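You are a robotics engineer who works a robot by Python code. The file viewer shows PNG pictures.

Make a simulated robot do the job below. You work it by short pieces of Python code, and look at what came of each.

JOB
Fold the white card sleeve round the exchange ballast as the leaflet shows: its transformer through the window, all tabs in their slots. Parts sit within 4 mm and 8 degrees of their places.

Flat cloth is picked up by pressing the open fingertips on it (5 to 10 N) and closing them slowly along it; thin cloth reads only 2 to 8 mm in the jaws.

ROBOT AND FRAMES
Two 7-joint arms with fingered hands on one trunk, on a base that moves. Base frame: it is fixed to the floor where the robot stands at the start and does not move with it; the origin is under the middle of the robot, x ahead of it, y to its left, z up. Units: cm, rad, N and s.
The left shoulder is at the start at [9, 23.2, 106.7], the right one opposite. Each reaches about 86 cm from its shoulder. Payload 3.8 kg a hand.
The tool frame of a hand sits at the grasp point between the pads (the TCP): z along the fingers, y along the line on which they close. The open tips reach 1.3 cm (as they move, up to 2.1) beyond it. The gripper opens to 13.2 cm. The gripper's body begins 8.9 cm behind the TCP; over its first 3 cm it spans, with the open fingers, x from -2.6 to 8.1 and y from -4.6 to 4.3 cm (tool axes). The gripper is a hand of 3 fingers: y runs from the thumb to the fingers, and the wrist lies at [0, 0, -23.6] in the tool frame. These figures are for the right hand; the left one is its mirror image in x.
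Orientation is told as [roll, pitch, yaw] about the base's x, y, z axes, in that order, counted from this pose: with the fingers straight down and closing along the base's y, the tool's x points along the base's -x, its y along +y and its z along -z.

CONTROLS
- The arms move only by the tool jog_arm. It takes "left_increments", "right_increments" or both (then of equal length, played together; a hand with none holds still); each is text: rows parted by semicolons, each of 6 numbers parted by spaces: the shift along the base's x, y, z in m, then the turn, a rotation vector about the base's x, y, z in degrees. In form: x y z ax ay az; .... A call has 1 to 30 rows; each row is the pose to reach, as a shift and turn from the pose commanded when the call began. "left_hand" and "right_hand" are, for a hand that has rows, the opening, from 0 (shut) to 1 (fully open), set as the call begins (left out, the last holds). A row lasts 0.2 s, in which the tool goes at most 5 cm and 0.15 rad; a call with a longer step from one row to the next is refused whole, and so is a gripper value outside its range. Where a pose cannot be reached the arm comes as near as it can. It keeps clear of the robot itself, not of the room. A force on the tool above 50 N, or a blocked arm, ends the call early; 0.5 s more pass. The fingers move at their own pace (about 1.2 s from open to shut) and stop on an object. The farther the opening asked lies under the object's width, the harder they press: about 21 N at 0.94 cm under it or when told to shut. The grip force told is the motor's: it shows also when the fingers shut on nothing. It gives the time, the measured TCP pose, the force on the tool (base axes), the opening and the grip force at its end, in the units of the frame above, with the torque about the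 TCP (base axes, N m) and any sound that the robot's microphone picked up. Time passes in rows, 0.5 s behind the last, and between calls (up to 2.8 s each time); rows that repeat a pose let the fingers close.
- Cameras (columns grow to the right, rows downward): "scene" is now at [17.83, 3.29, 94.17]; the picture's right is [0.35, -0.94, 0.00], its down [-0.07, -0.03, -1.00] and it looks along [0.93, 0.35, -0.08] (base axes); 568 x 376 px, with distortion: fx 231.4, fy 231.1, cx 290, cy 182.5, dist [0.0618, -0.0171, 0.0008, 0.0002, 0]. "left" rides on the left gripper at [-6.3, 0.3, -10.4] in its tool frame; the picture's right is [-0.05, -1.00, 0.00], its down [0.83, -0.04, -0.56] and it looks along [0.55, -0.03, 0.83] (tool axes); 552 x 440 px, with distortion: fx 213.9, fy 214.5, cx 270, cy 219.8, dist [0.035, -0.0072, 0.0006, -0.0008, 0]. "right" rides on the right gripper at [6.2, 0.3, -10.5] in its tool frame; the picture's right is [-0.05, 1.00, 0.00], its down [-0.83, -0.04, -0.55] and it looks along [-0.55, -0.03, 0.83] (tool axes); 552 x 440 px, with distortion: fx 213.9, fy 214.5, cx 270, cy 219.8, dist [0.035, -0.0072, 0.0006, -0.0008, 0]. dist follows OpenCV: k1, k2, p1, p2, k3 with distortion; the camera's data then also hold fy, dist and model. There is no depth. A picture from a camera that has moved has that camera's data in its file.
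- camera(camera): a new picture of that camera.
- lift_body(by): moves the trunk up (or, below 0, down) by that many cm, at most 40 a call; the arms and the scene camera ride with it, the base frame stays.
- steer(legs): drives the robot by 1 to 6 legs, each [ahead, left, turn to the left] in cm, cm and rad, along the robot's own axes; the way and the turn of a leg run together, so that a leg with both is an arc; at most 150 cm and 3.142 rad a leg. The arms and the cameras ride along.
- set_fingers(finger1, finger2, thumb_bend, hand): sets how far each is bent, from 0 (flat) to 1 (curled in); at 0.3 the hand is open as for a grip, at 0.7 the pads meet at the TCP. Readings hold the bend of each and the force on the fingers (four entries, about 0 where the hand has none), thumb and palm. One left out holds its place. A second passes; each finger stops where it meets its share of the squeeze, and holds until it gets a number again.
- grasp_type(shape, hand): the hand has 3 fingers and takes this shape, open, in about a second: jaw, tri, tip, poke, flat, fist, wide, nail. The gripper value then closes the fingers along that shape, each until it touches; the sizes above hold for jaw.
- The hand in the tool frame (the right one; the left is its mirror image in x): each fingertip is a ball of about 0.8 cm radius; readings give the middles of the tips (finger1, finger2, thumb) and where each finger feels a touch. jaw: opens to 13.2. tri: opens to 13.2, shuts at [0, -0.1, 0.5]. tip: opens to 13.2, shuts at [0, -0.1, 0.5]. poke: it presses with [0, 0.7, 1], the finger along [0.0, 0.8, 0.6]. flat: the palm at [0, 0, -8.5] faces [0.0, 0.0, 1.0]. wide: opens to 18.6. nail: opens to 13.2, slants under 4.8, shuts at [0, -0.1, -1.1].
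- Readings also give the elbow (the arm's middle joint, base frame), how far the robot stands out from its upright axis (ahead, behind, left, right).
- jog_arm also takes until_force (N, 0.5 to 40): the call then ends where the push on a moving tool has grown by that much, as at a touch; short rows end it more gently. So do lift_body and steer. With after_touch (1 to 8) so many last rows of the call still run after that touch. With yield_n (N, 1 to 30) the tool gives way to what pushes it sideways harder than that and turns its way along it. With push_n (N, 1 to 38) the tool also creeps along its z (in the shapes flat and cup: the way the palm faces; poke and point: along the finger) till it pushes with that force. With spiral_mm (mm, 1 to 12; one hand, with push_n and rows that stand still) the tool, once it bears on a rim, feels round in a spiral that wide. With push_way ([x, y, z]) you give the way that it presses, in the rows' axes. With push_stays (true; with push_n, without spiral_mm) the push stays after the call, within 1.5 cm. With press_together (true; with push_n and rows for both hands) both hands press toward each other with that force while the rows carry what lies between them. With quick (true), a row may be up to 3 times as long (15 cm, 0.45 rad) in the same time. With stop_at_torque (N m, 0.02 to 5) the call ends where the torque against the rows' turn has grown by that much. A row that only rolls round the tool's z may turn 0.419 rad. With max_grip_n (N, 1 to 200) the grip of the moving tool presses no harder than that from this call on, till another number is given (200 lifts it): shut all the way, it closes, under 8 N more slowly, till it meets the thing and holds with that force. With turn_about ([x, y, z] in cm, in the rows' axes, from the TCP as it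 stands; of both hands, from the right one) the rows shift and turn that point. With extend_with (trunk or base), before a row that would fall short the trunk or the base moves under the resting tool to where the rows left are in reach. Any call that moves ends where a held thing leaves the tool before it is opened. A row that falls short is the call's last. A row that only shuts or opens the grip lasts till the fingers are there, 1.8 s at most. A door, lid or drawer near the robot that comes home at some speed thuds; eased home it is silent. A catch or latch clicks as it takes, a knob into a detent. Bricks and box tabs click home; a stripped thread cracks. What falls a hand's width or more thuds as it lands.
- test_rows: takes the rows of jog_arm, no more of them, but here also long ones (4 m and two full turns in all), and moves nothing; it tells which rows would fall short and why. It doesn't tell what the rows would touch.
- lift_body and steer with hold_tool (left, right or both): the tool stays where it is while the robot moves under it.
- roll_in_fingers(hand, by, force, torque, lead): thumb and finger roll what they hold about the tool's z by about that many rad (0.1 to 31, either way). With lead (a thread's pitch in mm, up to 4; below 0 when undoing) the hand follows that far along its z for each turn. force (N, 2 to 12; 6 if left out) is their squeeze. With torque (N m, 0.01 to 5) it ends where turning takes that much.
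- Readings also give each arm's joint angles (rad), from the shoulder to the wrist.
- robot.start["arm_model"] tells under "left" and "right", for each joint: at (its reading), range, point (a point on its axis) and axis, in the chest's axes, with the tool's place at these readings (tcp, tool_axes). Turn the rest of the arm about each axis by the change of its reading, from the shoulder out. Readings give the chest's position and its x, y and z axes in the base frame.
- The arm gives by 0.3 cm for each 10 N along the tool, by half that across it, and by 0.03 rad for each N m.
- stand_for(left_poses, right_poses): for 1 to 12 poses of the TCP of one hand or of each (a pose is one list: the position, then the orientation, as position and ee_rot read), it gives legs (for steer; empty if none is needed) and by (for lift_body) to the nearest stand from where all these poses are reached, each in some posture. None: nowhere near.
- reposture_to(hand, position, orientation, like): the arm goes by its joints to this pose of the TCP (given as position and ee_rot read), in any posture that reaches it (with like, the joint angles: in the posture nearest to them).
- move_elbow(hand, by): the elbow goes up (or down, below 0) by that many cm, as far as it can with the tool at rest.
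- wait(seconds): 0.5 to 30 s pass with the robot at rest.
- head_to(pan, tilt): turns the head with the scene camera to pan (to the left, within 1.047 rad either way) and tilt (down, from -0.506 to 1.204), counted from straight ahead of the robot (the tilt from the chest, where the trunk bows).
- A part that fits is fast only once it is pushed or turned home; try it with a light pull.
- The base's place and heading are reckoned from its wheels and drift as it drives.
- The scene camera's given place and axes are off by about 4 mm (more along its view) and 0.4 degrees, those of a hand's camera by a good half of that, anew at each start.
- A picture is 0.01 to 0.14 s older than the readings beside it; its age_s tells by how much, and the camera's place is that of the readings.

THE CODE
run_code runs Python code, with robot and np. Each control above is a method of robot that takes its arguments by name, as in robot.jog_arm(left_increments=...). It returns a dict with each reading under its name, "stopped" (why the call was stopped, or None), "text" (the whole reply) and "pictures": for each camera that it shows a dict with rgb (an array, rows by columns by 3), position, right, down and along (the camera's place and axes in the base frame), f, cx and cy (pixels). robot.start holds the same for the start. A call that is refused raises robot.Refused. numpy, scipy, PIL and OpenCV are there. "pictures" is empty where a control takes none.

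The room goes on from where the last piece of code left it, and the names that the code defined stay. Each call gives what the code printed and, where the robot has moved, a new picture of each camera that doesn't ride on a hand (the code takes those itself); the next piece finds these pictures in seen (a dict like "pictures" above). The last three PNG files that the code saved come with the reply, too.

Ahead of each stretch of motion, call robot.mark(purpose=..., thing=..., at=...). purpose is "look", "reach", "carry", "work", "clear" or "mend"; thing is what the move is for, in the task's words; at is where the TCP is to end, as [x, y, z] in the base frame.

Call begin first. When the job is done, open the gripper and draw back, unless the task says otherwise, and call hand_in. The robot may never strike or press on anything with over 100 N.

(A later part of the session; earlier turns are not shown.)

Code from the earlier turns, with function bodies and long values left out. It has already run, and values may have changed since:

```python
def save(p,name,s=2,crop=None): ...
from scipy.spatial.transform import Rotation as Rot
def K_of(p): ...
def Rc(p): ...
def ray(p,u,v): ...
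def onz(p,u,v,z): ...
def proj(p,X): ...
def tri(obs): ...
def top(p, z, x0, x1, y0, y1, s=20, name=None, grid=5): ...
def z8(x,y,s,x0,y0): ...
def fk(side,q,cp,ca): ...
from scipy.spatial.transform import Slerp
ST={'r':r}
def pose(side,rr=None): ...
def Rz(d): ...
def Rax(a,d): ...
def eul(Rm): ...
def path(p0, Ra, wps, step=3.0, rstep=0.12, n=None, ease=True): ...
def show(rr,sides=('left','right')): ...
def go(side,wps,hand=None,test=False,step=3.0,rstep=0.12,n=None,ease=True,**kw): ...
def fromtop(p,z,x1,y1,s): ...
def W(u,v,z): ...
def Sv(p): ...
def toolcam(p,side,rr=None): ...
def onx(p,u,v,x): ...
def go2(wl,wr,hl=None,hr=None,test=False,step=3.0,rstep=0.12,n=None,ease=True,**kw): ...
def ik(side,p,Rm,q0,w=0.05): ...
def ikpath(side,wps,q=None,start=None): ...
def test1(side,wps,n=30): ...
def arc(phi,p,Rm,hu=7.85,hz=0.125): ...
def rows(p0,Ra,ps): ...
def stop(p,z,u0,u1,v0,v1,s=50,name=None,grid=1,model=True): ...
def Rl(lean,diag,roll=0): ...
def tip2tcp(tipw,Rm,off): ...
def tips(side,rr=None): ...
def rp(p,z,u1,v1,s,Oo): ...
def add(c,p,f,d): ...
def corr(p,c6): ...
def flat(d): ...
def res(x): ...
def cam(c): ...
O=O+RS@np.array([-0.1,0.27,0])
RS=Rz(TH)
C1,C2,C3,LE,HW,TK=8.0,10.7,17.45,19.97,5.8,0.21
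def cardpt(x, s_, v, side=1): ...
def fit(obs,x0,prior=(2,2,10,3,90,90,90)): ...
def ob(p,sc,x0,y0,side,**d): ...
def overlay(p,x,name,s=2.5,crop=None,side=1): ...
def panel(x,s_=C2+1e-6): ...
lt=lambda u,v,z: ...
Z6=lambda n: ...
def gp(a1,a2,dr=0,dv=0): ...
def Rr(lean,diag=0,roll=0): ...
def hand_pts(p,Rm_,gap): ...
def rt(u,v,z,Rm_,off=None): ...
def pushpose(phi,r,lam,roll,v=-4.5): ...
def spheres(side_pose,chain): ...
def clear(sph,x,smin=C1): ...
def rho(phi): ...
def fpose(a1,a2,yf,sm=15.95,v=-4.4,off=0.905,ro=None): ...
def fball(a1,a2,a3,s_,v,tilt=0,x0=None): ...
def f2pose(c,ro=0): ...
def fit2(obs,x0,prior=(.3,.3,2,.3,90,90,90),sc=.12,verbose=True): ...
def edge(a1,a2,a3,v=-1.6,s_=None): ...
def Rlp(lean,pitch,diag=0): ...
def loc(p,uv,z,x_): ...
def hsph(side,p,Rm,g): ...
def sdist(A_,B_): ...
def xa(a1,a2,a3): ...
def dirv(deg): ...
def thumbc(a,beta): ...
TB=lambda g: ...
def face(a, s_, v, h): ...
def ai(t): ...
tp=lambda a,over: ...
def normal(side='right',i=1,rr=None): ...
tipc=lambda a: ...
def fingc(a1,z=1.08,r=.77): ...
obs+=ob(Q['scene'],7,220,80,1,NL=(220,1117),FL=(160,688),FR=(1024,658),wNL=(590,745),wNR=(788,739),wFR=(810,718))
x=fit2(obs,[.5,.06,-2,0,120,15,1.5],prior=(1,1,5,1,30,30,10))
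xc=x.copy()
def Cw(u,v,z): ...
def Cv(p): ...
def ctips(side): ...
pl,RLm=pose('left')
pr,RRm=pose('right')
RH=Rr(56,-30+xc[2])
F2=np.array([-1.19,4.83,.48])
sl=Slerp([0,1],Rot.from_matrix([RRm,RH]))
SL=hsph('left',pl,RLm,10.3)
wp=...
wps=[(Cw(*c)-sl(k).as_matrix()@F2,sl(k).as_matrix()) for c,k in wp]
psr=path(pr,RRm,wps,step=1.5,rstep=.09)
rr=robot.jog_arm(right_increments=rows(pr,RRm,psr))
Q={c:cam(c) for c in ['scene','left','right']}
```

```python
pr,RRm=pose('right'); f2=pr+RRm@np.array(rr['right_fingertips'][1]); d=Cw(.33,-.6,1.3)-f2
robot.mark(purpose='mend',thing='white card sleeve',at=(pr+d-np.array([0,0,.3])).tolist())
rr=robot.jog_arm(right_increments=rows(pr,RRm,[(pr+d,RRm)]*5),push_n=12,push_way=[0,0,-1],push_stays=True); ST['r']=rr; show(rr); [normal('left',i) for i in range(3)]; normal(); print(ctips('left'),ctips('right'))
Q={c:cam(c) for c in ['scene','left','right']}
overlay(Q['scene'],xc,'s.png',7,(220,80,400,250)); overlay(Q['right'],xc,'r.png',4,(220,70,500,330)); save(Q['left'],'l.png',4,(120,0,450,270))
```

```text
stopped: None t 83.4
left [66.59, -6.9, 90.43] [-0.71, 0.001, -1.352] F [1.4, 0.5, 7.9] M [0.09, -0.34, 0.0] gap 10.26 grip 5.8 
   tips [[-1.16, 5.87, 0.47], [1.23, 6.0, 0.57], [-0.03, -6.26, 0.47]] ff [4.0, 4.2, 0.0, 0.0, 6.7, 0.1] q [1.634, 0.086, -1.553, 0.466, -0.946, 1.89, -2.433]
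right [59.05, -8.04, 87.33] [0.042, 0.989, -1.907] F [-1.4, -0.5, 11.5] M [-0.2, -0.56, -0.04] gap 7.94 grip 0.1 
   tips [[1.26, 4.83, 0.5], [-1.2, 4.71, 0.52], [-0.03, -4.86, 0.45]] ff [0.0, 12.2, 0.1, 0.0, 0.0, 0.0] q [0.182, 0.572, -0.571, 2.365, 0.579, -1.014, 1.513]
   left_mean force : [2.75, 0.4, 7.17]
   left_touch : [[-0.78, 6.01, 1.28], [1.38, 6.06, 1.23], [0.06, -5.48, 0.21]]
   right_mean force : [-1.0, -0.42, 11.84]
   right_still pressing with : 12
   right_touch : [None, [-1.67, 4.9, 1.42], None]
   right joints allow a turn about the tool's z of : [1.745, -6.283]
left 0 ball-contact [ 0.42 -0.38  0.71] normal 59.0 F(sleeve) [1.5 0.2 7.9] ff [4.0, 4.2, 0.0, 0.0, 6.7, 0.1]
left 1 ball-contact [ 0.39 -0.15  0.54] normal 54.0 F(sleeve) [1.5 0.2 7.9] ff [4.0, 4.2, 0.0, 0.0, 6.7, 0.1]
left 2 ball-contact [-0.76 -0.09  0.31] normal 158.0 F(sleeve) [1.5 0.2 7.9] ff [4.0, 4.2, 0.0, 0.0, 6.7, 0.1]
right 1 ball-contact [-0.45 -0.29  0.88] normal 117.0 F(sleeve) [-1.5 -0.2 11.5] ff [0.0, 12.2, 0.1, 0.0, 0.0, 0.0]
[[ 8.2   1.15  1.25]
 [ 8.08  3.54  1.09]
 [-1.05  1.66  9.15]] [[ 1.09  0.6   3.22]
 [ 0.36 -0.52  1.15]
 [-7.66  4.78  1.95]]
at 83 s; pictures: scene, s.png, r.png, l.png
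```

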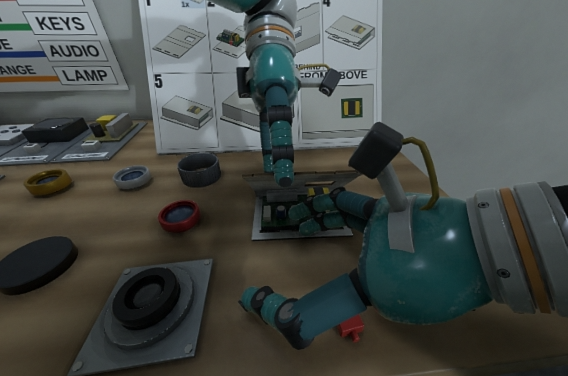

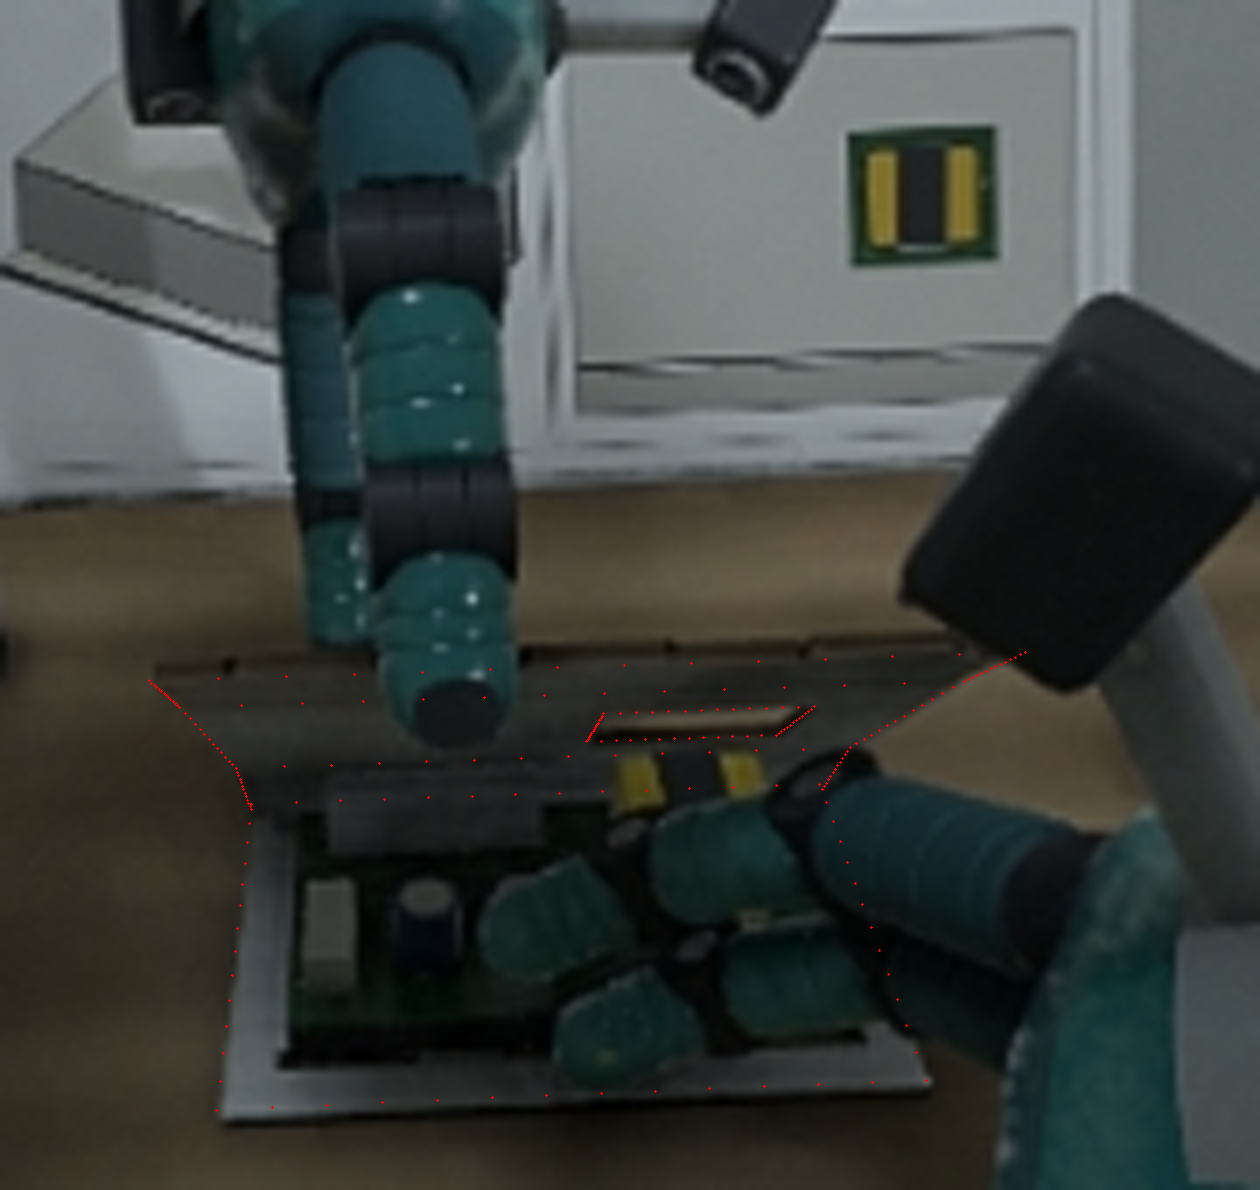

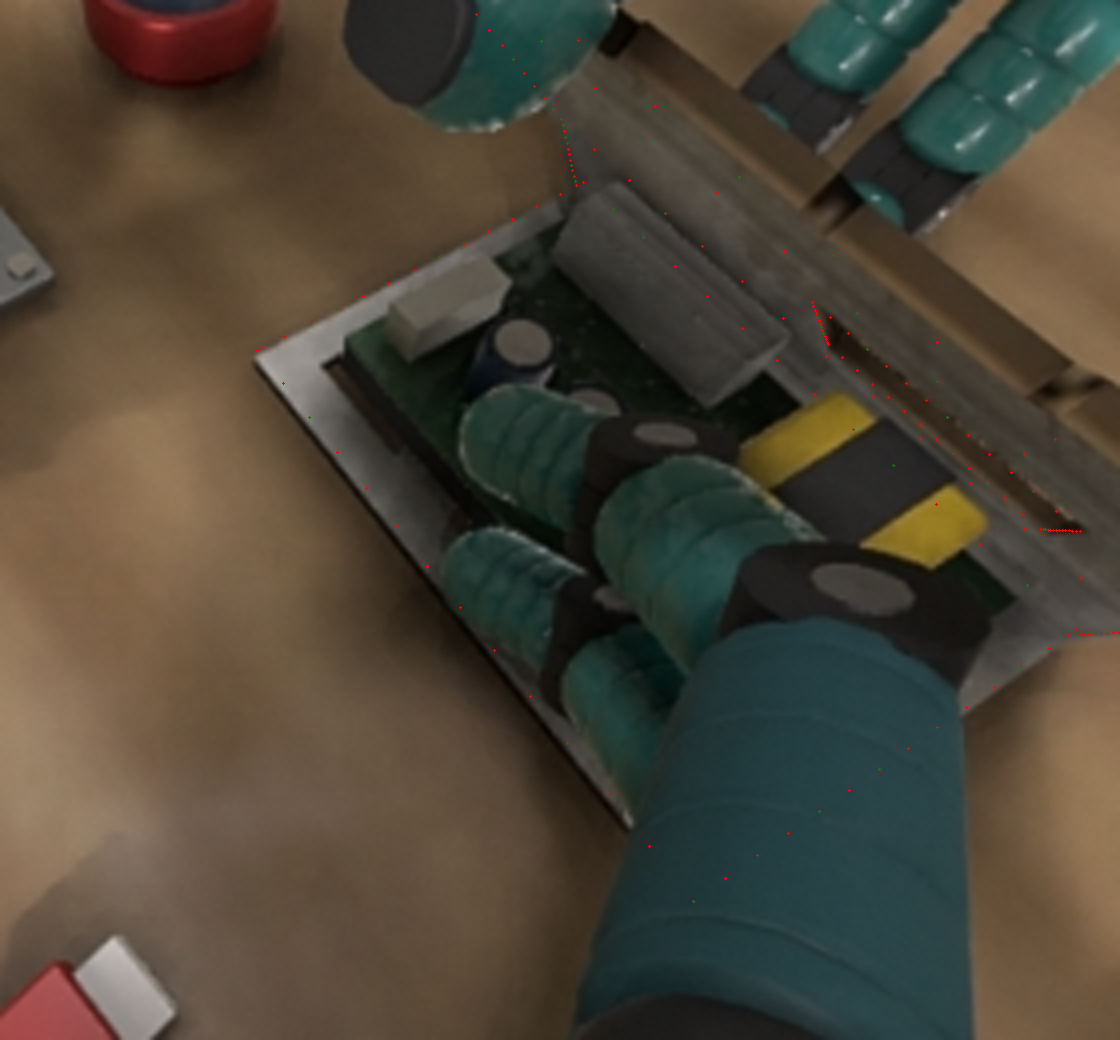

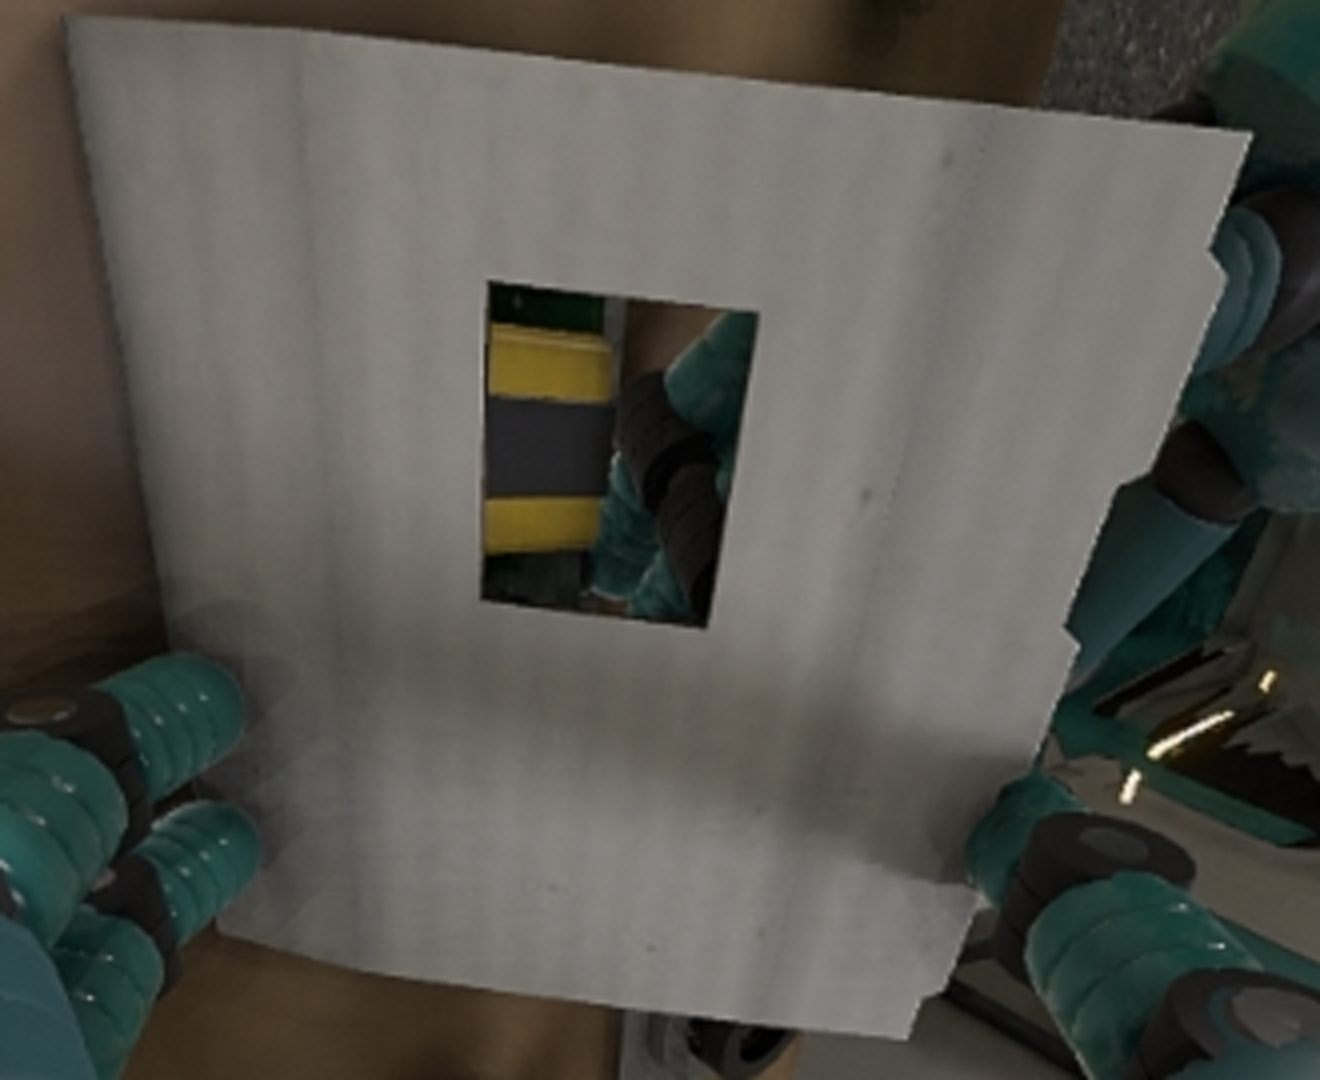

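```python
pl,RLm=pose('left'); pr,RRm=pose('right'); SR=hsph('right',pr,RRm,8)
thN=np.array(rr['left_fingertips'][2]); th=pl+RLm@thN
a0=np.array([123.3,12,0.]); key=np.array([a0,(118,18.5,2),(108,30,5),(96,43,7)])
psl=[]
for t,pt in zip([.1,.3,.55,.78,.93,1],[39.8,38.5,37.5,37,37,37]):
    a=np.array([np.interp(t,[0,.2,.55,1],key[:,k]) for k in range(3)])
    Rm=Rlp(0,pt,np.interp(t,[0,1],[0,-1.5])); c=th+tipc(a)-tipc(a0)-.06*min(1,3*t)*dirv(136)
    psl.append((c-Rm@thN,Rm))
    print(a.round(1),Cv(c).round(2),Cv(psl[-1][0]+Rm@np.array([1.2,5.8,.53])).round(2),Cv(fingc(a[0],1.5)).round(2),'card-right',round(clear(SR,xa(*a)),2))
print(robot.test_rows(left_increments=rows(pl,RLm,psl))['text'][:100])
```

```text
[120.6  15.2   1. ] [-1.03  1.66  9.11] [8.1  3.45 1.34] [8.19 1.9  1.5 ] card-right 0.99
[115.1  21.8   2.9] [-0.94  1.66  9.02] [8.37 3.4  1.46] [8.31 1.9  1.5 ] card-right 1.04
[108.  30.   5.] [-0.8   1.66  8.94] [8.66 3.33 1.54] [8.47 1.9  1.5 ] card-right 1.12
[101.9  36.6   6. ] [-0.6   1.66  8.91] [8.93 3.26 1.59] [8.6 1.9 1.5] card-right 1.23
[97.9 41.   6.7] [-0.47  1.66  8.88] [9.07 3.21 1.56] [8.69 1.9  1.5 ] card-right 1.29
[96. 43.  7.] [-0.4   1.66  8.86] [9.14 3.19 1.54] [8.73 1.9  1.5 ] card-right 1.31
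every row is in reach
left fingertips at the last pose, as now bent (base frame): [[71.9, -7.2, 86.2
at 83 s; pictures: scene
```

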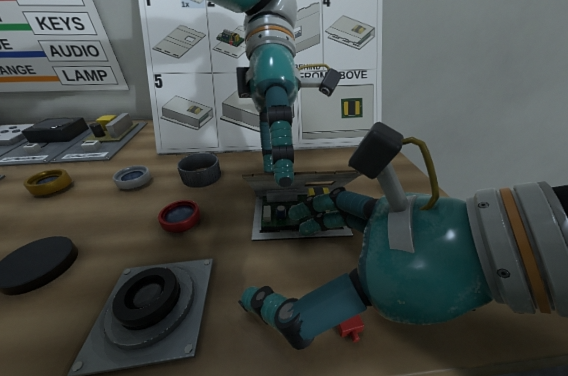

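```python
psl=[]
for t,pt in zip([.03,.22,.5,.76,.93,1],[38.2,36.5,36,36,36,36]):
    a=np.array([np.interp(t,[0,.2,.55,1],key[:,k]) for k in range(3)])
    Rm=Rlp(0,pt,np.interp(t,[0,1],[0,-1.8])); c=th+tipc(a)-tipc(a0)-.06*min(1,3*t)*dirv(136)
    psl.append((c-Rm@thN,Rm))
robot.mark(purpose='mend',thing='white card sleeve',at=psl[-1][0].tolist())
rr=robot.jog_arm(left_increments=rows(pl,RLm,psl+psl[-1:])); ST['r']=rr; show(rr); [normal('left',i) for i in range(3)]; normal(); print(ctips('left'),ctips('right'))
Q={c:cam(c) for c in ['scene','left','right']}
xx=xa(*key[-1])
overlay(Q['scene'],xx,'s.png',7,(220,80,400,250)); overlay(Q['right'],xx,'r.png',4,(220,0,550,300)); overlay(Q['left'],xx,'l.png',4,(110,0,450,280),side=-1)
```

```text
stopped: stopped in row 5 (left hand): the held thing left the tool; the commanded pose is now the measured one t 84.7
left [66.74, -6.88, 90.51] [-0.647, -0.007, -1.371] F [-2.2, -0.4, 2.8] M [0.0, 0.05, 0.03] gap 10.11 grip 0.0 
   tips [[-1.25, 5.77, 0.55], [1.22, 5.85, 0.55], [-0.03, -6.26, 0.47]] ff [0.0, 0.1, 0.0, 0.1, 3.4, 0.0] q [1.651, 0.168, -1.548, 0.653, -0.963, 1.801, -2.367]
right [59.05, -8.04, 87.33] [0.042, 0.99, -1.903] F [-1.5, 0.2, 11.8] M [-0.23, -0.53, -0.05] gap 7.93 grip 0.1 
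   tips [[1.26, 4.83, 0.5], [-1.2, 4.71, 0.52], [-0.03, -4.86, 0.45]] ff [0.0, 12.5, 0.0, 0.0, 0.1, 0.0] q [0.182, 0.571, -0.571, 2.365, 0.578, -1.014, 1.513]
   left_touch : [None, None, [-0.07, -5.51, 0.12]]
   right_still pressing with : 12
   right_touch : [None, [-1.6, 4.92, 1.37], None]
   left joints allow a turn about the tool's z of : [0.698, -5.585]
   stopped in row 5 (left hand) : the held thing left the tool; the commanded pose is now the measured one
left 0 no touch
left 1 no touch
left 2 ball-contact [-0.81  0.05  0.17] normal 168.0 F(sleeve) [-2.2  0.1  2.8] ff [0.0, 0.1, 0.0, 0.1, 3.4, 0.0]
right 1 ball-contact [-0.46 -0.28  0.8 ] normal 120.0 F(sleeve) [-1.4  0.5 11.8] ff [0.0, 12.5, 0.0, 0.0, 0.1, 0.0]
[[ 8.47  0.95  1.6 ]
 [ 8.41  3.42  1.54]
 [-1.13  1.77  8.91]] [[ 1.09  0.62  3.22]
 [ 0.37 -0.5   1.15]
 [-7.67  4.76  1.95]]
at 85 s; pictures: scene, s.png, r.png, l.png
```

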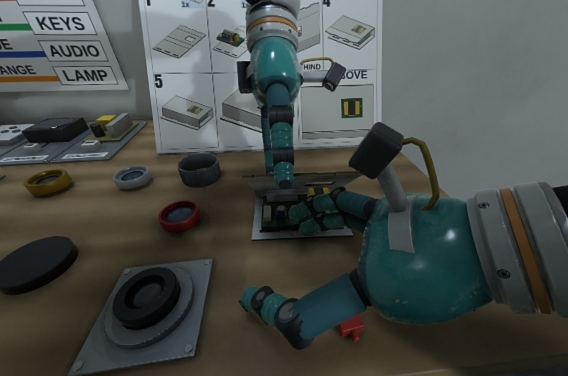

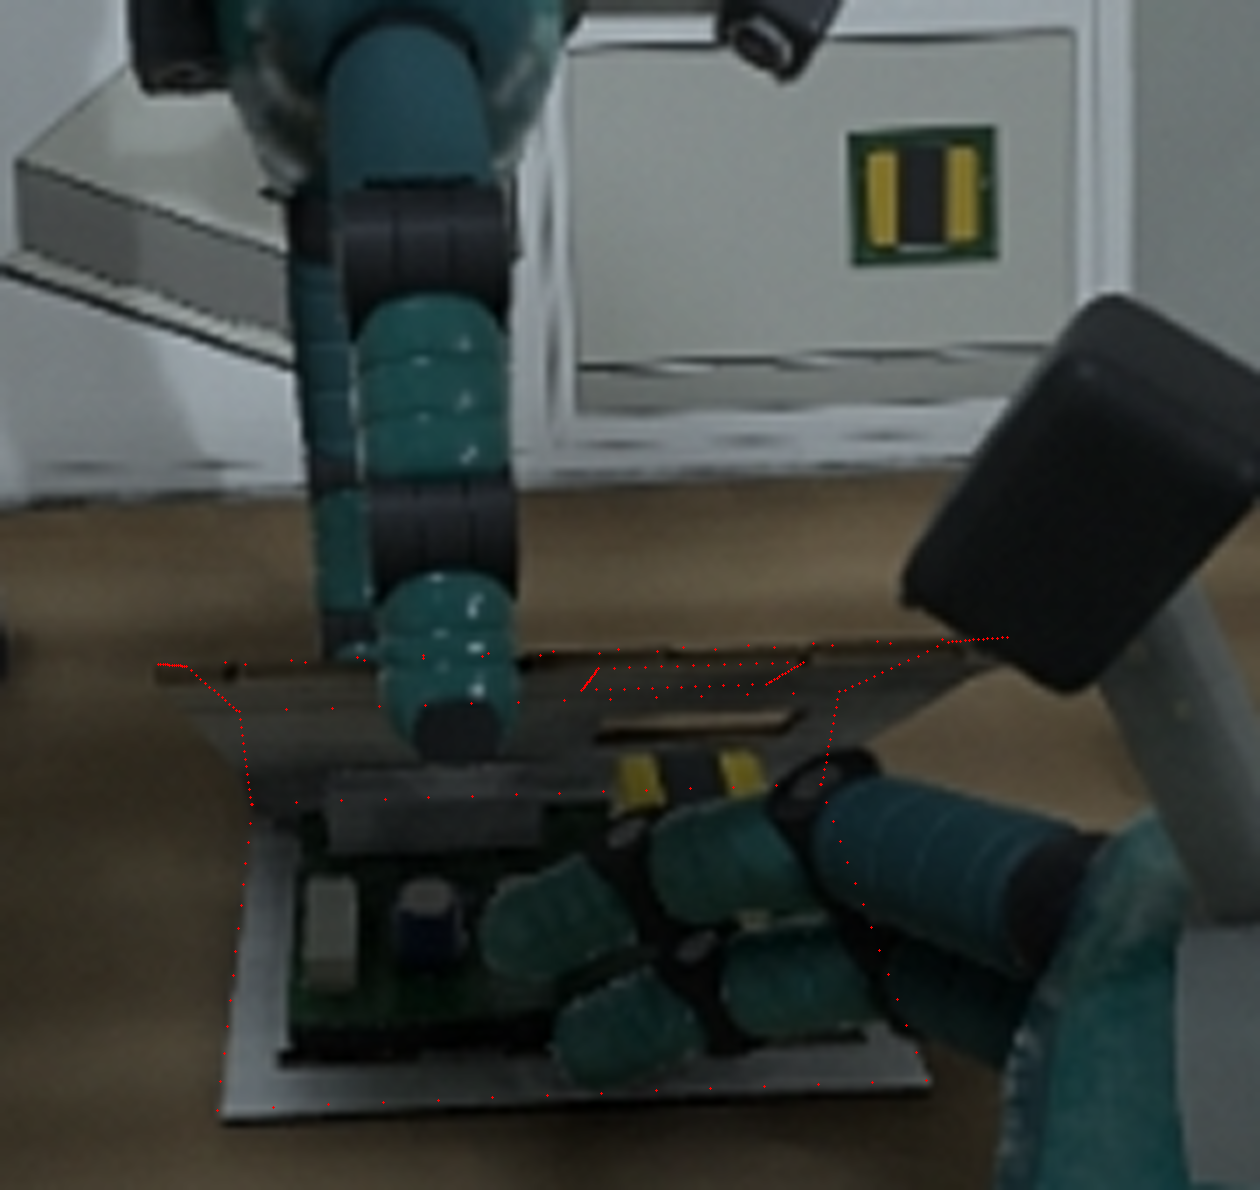

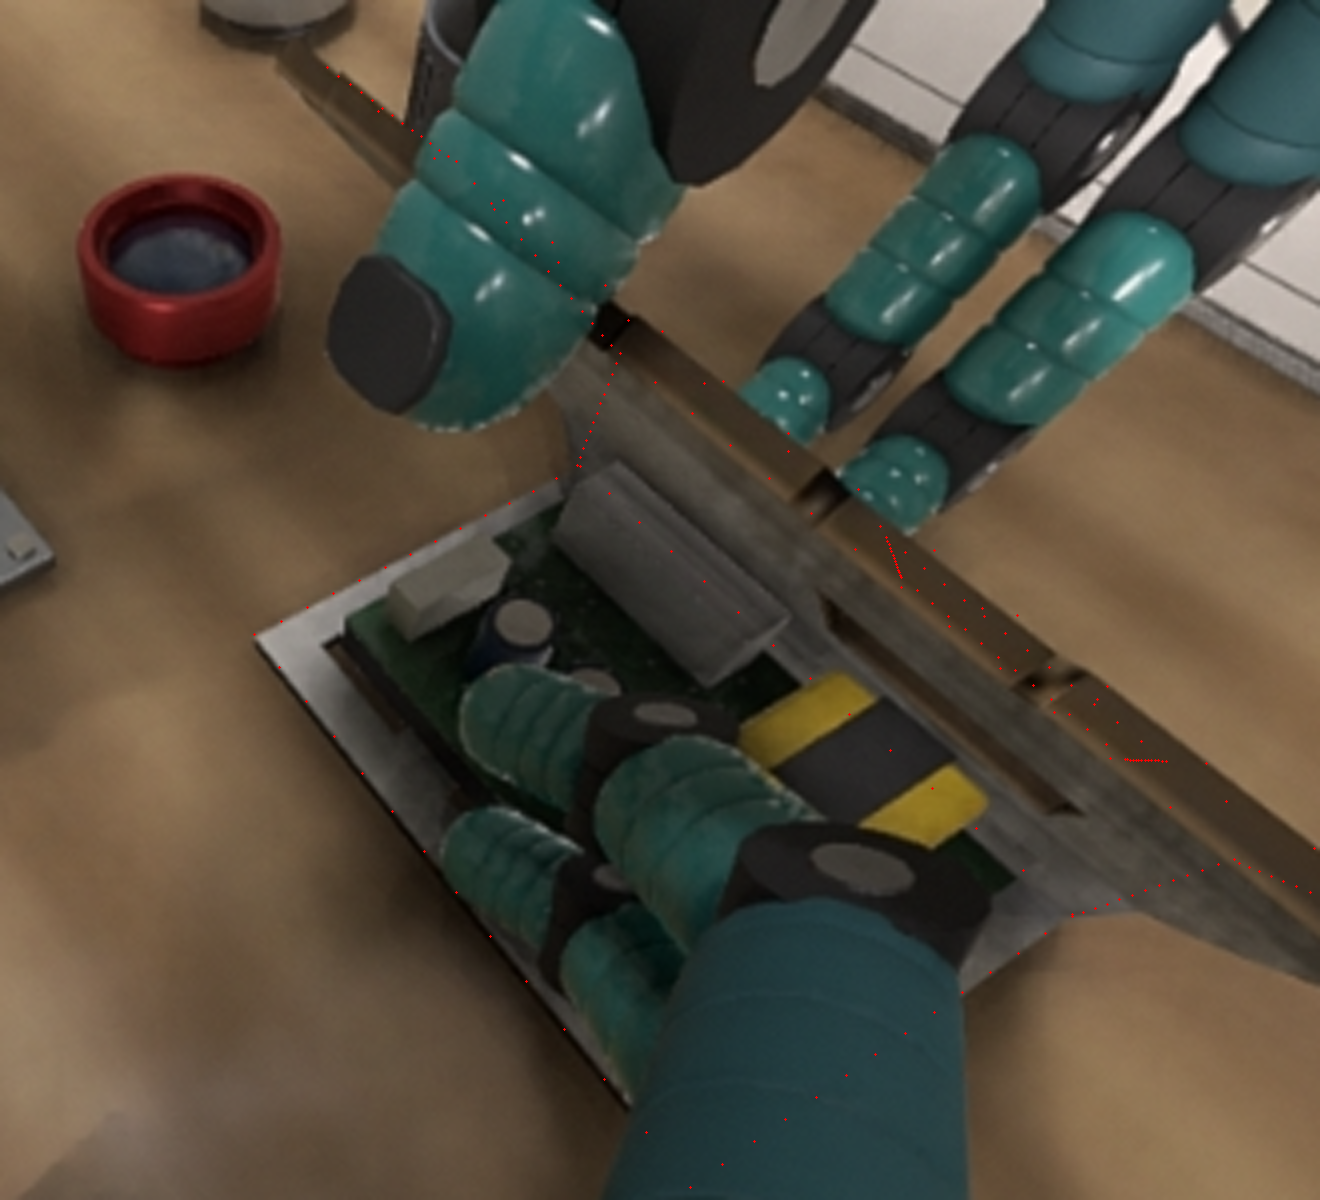

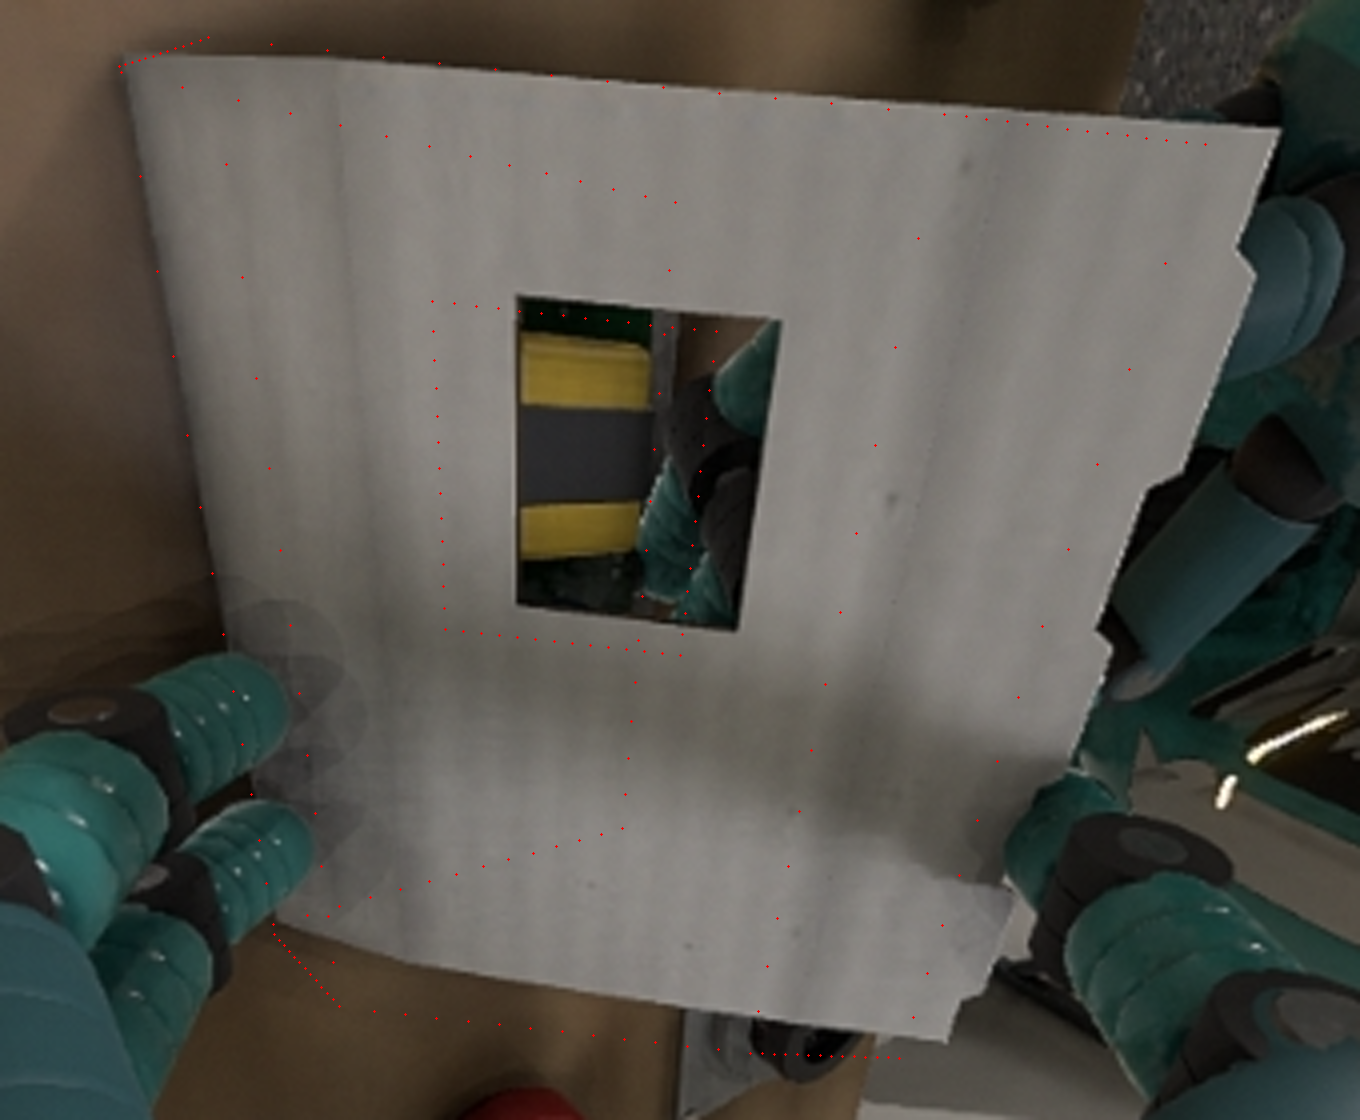

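```python
pl,RLm=pose('left'); thN=np.array(rr['left_fingertips'][2]); th=pl+RLm@thN
a0=np.array([123.,13,1.]); key=np.array([a0,(118,19,2.5),(108,30,5),(96,43,7)])
psl=[]
for t,pt in zip([.12,.32,.56,.78,.93,1],[36.3,35.7,35.5,35.5,35.5,35.5]):
    a=np.array([np.interp(t,[0,.2,.55,1],key[:,k]) for k in range(3)])
    Rm=Rlp(0,pt,np.interp(t,[0,1],[-.9,-2.2])); c=th+tipc(a)-tipc(a0)-.15*min(1,3*t)*dirv(138)
    psl.append((c-Rm@thN,Rm))
    print(Cv(c).round(2),Cv(psl[-1][0]+Rm@np.array([1.2,5.8,.53])).round(2),Cv(fingc(a[0],1.5)).round(2))
robot.mark(purpose='mend',thing='white card sleeve',at=psl[-1][0].tolist())
rr=robot.jog_arm(left_increments=rows(pl,RLm,psl+psl[-1:])); ST['r']=rr; show(rr); [normal('left',i) for i in range(3)]; normal(); print(ctips('left'),ctips('right'))
Q={c:cam(c) for c in ['scene','left','right']}
xx=xa(*key[-1])
overlay(Q['scene'],xx,'s.png',7,(220,80,400,250)); overlay(Q['right'],xx,'r.png',4,(220,0,550,300)); overlay(Q['left'],xx,'l.png',4,(110,0,450,280),side=-1)
```

```text
[-1.06  1.77  8.85] [8.55 3.4  1.65] [8.2 1.9 1.5]
[-0.89  1.77  8.77] [8.81 3.35 1.66] [8.32 1.9  1.5 ]
[-0.71  1.77  8.74] [9.03 3.28 1.67] [8.47 1.9  1.5 ]
[-0.51  1.77  8.71] [9.22 3.22 1.64] [8.6 1.9 1.5]
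[-0.38  1.77  8.68] [9.36 3.18 1.61] [8.69 1.9  1.5 ]
[-0.32  1.77  8.66] [9.43 3.16 1.58] [8.73 1.9  1.5 ]
stopped: None t 86.6
left [67.33, -6.9, 90.86] [-0.624, -0.016, -1.385] F [-7.4, 0.1, 9.3] M [-0.06, 0.15, -0.03] gap 10.14 grip 0.0 
   tips [[-1.25, 5.77, 0.55], [1.22, 5.85, 0.55], [0.06, -6.12, 0.47]] ff [0.0, 0.1, 0.0, 0.0, 10.3, 0.1] q [1.66, 0.148, -1.546, 0.611, -0.976, 1.805, -2.402]
right [59.02, -8.0, 87.34] [0.046, 0.991, -1.899] F [-1.1, 0.9, 11.6] M [-0.19, -0.6, 0.0] gap 8.1 grip 0.1 
   tips [[1.26, 4.83, 0.5], [-1.17, 4.93, 0.63], [-0.03, -4.86, 0.45]] ff [0.0, 12.0, 0.0, 0.0, 0.0, 0.0] q [0.182, 0.571, -0.572, 2.361, 0.579, -1.011, 1.51]
   left_touch : [None, None, [-0.02, -5.46, -0.03]]
   right_still pressing with : 12
   right_touch : [None, [-1.53, 5.18, 1.52], None]
   left joints allow a turn about the tool's z of : [0.524, -5.585]
left 0 no touch
left 1 no touch
left 2 ball-contact [-0.82  0.1  -0.02] normal -179.0 F(sleeve) [-7.2  1.7  9.3] ff [0.0, 0.1, 0.0, 0.0, 10.3, 0.1]
right 1 ball-contact [-0.53 -0.31  0.78] normal 124.0 F(sleeve) [-0.9  1.1 11.6] ff [0.0, 12.0, 0.0, 0.0, 0.0, 0.0]
[[ 9.12  0.75  2.06]
 [ 9.11  3.22  1.98]
 [-0.52  1.85  9.05]] [[ 1.07  0.67  3.24]
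 [ 0.59 -0.47  1.14]
 [-7.7   4.8   1.95]]
at 87 s; pictures: scene, s.png, r.png, l.png
```

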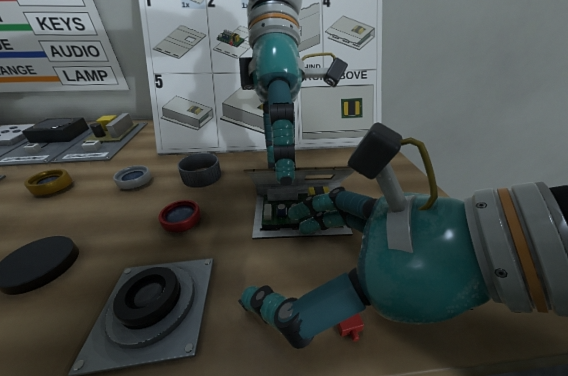

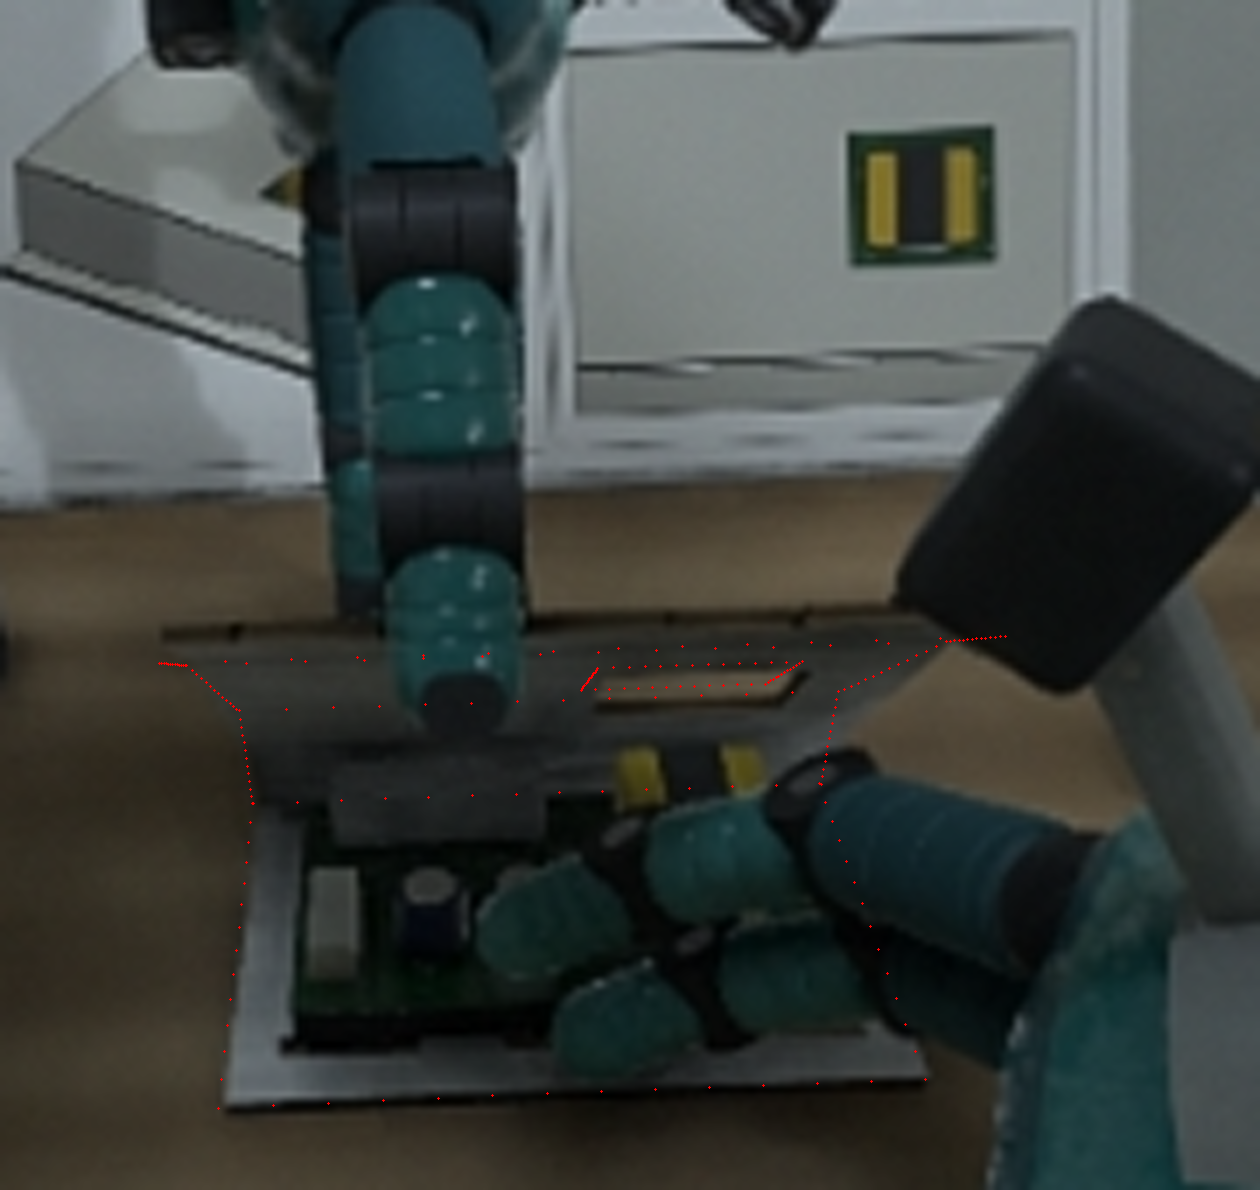

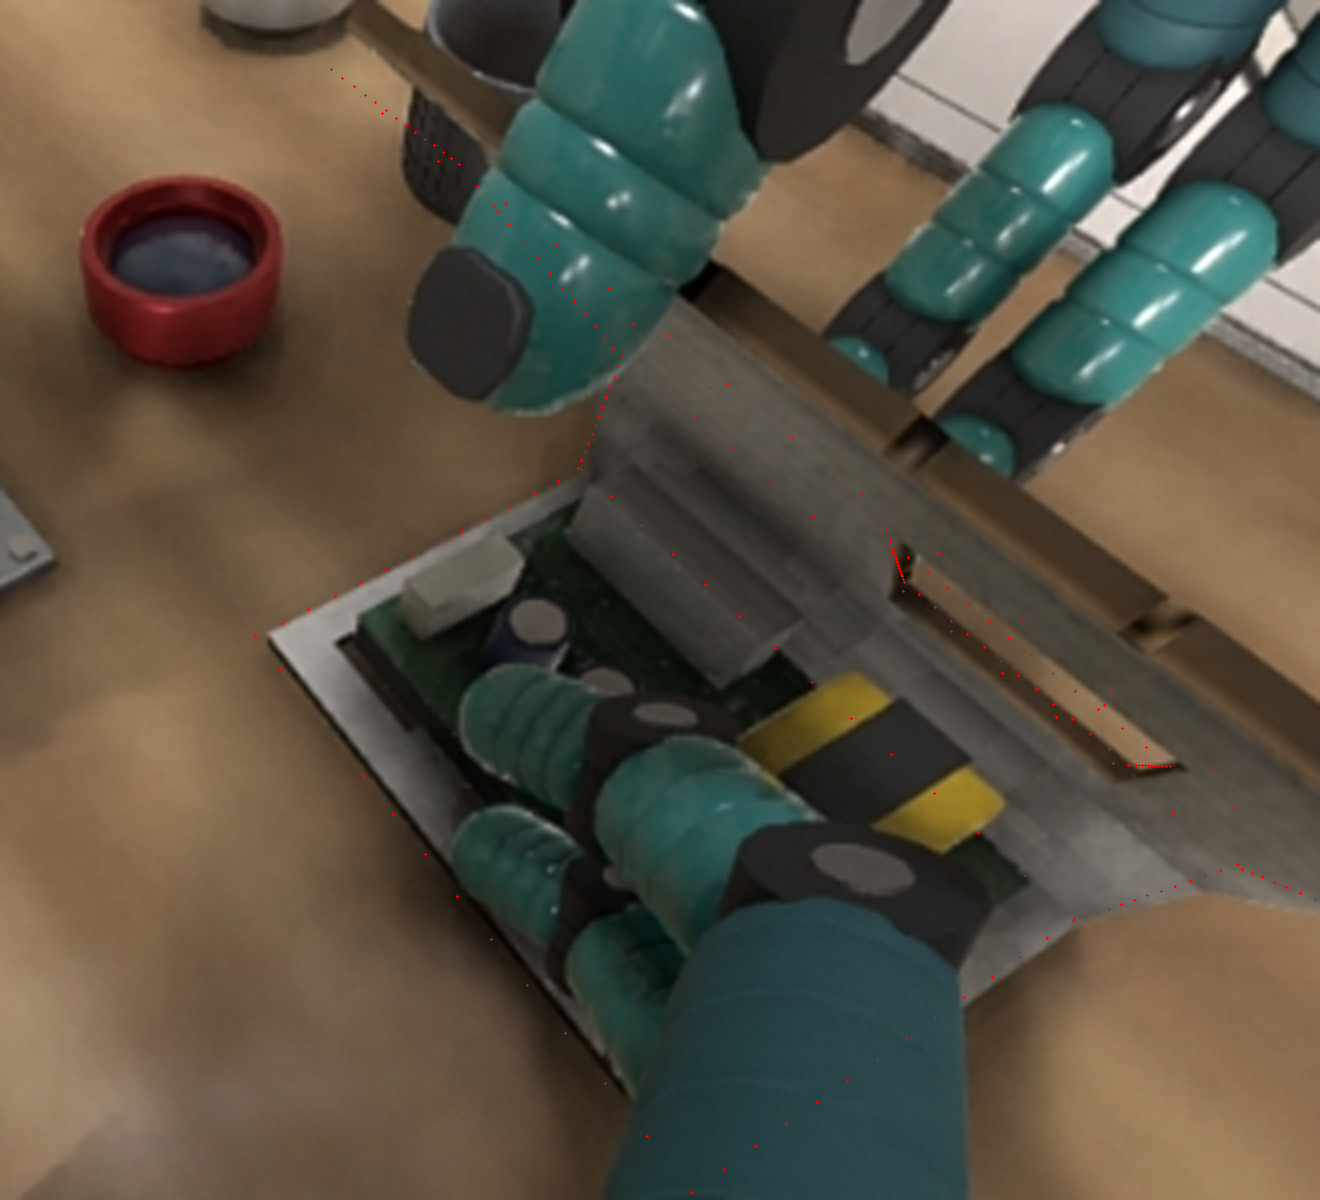

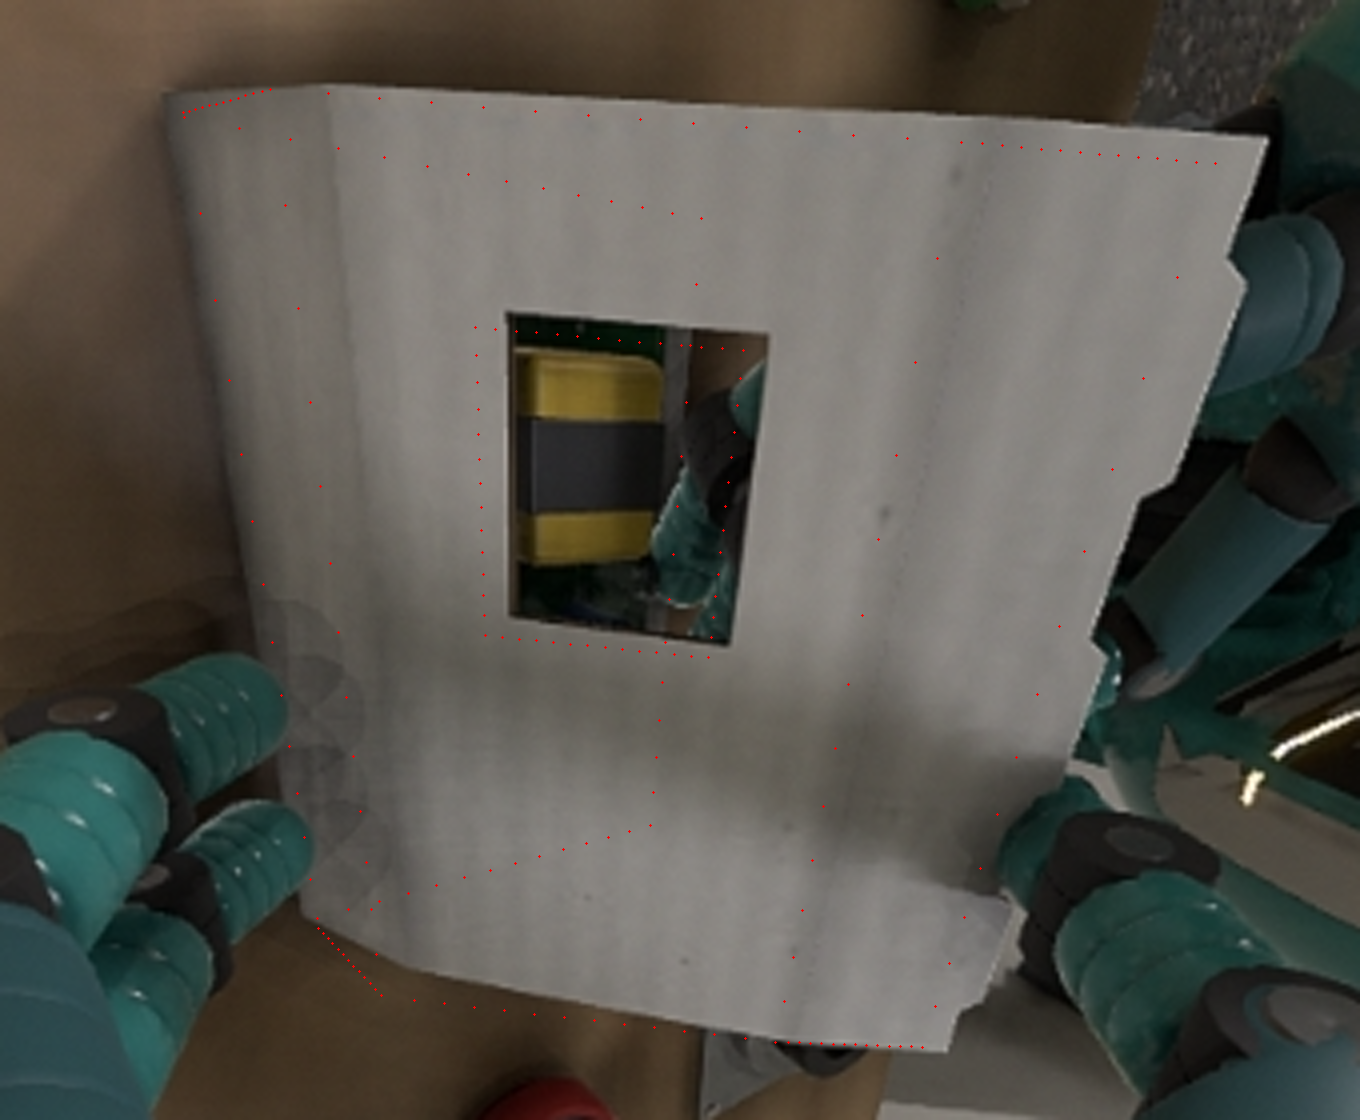

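```python
obs=ob(Q['left'],4,110,0,-1,k1R=(165,94),c2R=(328,83),FR=(1269,138),wNR=(506,311),wFR=(771,334),wNL=(509,616),wFL=(731,646),k1L=(301,912),c2L=(408,967),FL=(947,1051))
obs+=ob(Q['right'],4,220,0,1,NL=(268,636),c1R=(1080,925),c2R=(1200,893),wNL=(890,598),wNR=(1117,781))
obs+=ob(Q['scene'],7,220,80,1,NL=(225,1104),NR=(928,1079),FL=(164,642),wNL=(591,713),wNR=(785,705),wFR=(809,671))
x=fit2(obs,[.7,.1,-3.7,0,108,28,3],prior=(1,1,5,.5,30,30,10))
xc=x.copy(); xc[3]=0
print(Cv(cardpt(x,LE,1.9,0)),Cv(cardpt(x,C3,1.9,0)),Cv(cardpt(x,C2,1.9,0)),ctips('left'),ctips('right'),rr.get('left_mean force'))
```

```text
x [  0.6   -0.    -3.93  -0.32 111.12  21.58  11.32] sd [0.08 0.07 0.12 0.31 0.65 1.1  2.18] rms 0.88 cam offs [ 0.05  0.04  0.03 -0.09 -0.04 -0.01  0.04 -0.    0.12]
[('k1R', [0.8, -0.5]), ('c2R', [-0.8, -0.3]), ('FR', [-0.4, -0.2]), ('wNR', [0.5, -0.1]), ('wFR', [-0.2, -0.2]), ('wNL', [0.6, 0.1]), ('wFL', [-0.3, -0.0]), ('k1L', [1.3, 0.6]), ('c2L', [0.0, 0.6]), ('FL', [-1.1, 0.9]), ('NL', [-0.3, -0.6]), ('c1R', [1.2, -1.3]), ('c2R', [0.1, 0.5]), ('wNL', [0.0, 0.1]), ('wNR', [-0.9, 0.9]), ('NL', [0.1, 0.5]), ('NR', [0.2, 0.3]), ('FL', [0.1, -0.0]), ('wNL', [-0.1, -0.3]), ('wNR', [-1.2, -0.0]), ('wFR', [0.6, -1.0])]
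[0.46129958 1.9        9.06250594] [2.49206022 1.9        7.57038958] [7.04137807 1.9        2.58378683] [[ 9.01  0.9   2.06]
 [ 8.98  3.37  1.98]
 [-0.64  1.96  9.05]] [[ 0.95  0.78  3.24]
 [ 0.48 -0.36  1.14]
 [-7.83  4.88  1.95]] None
at 87 s; pictures: none, as the robot has not moved
```

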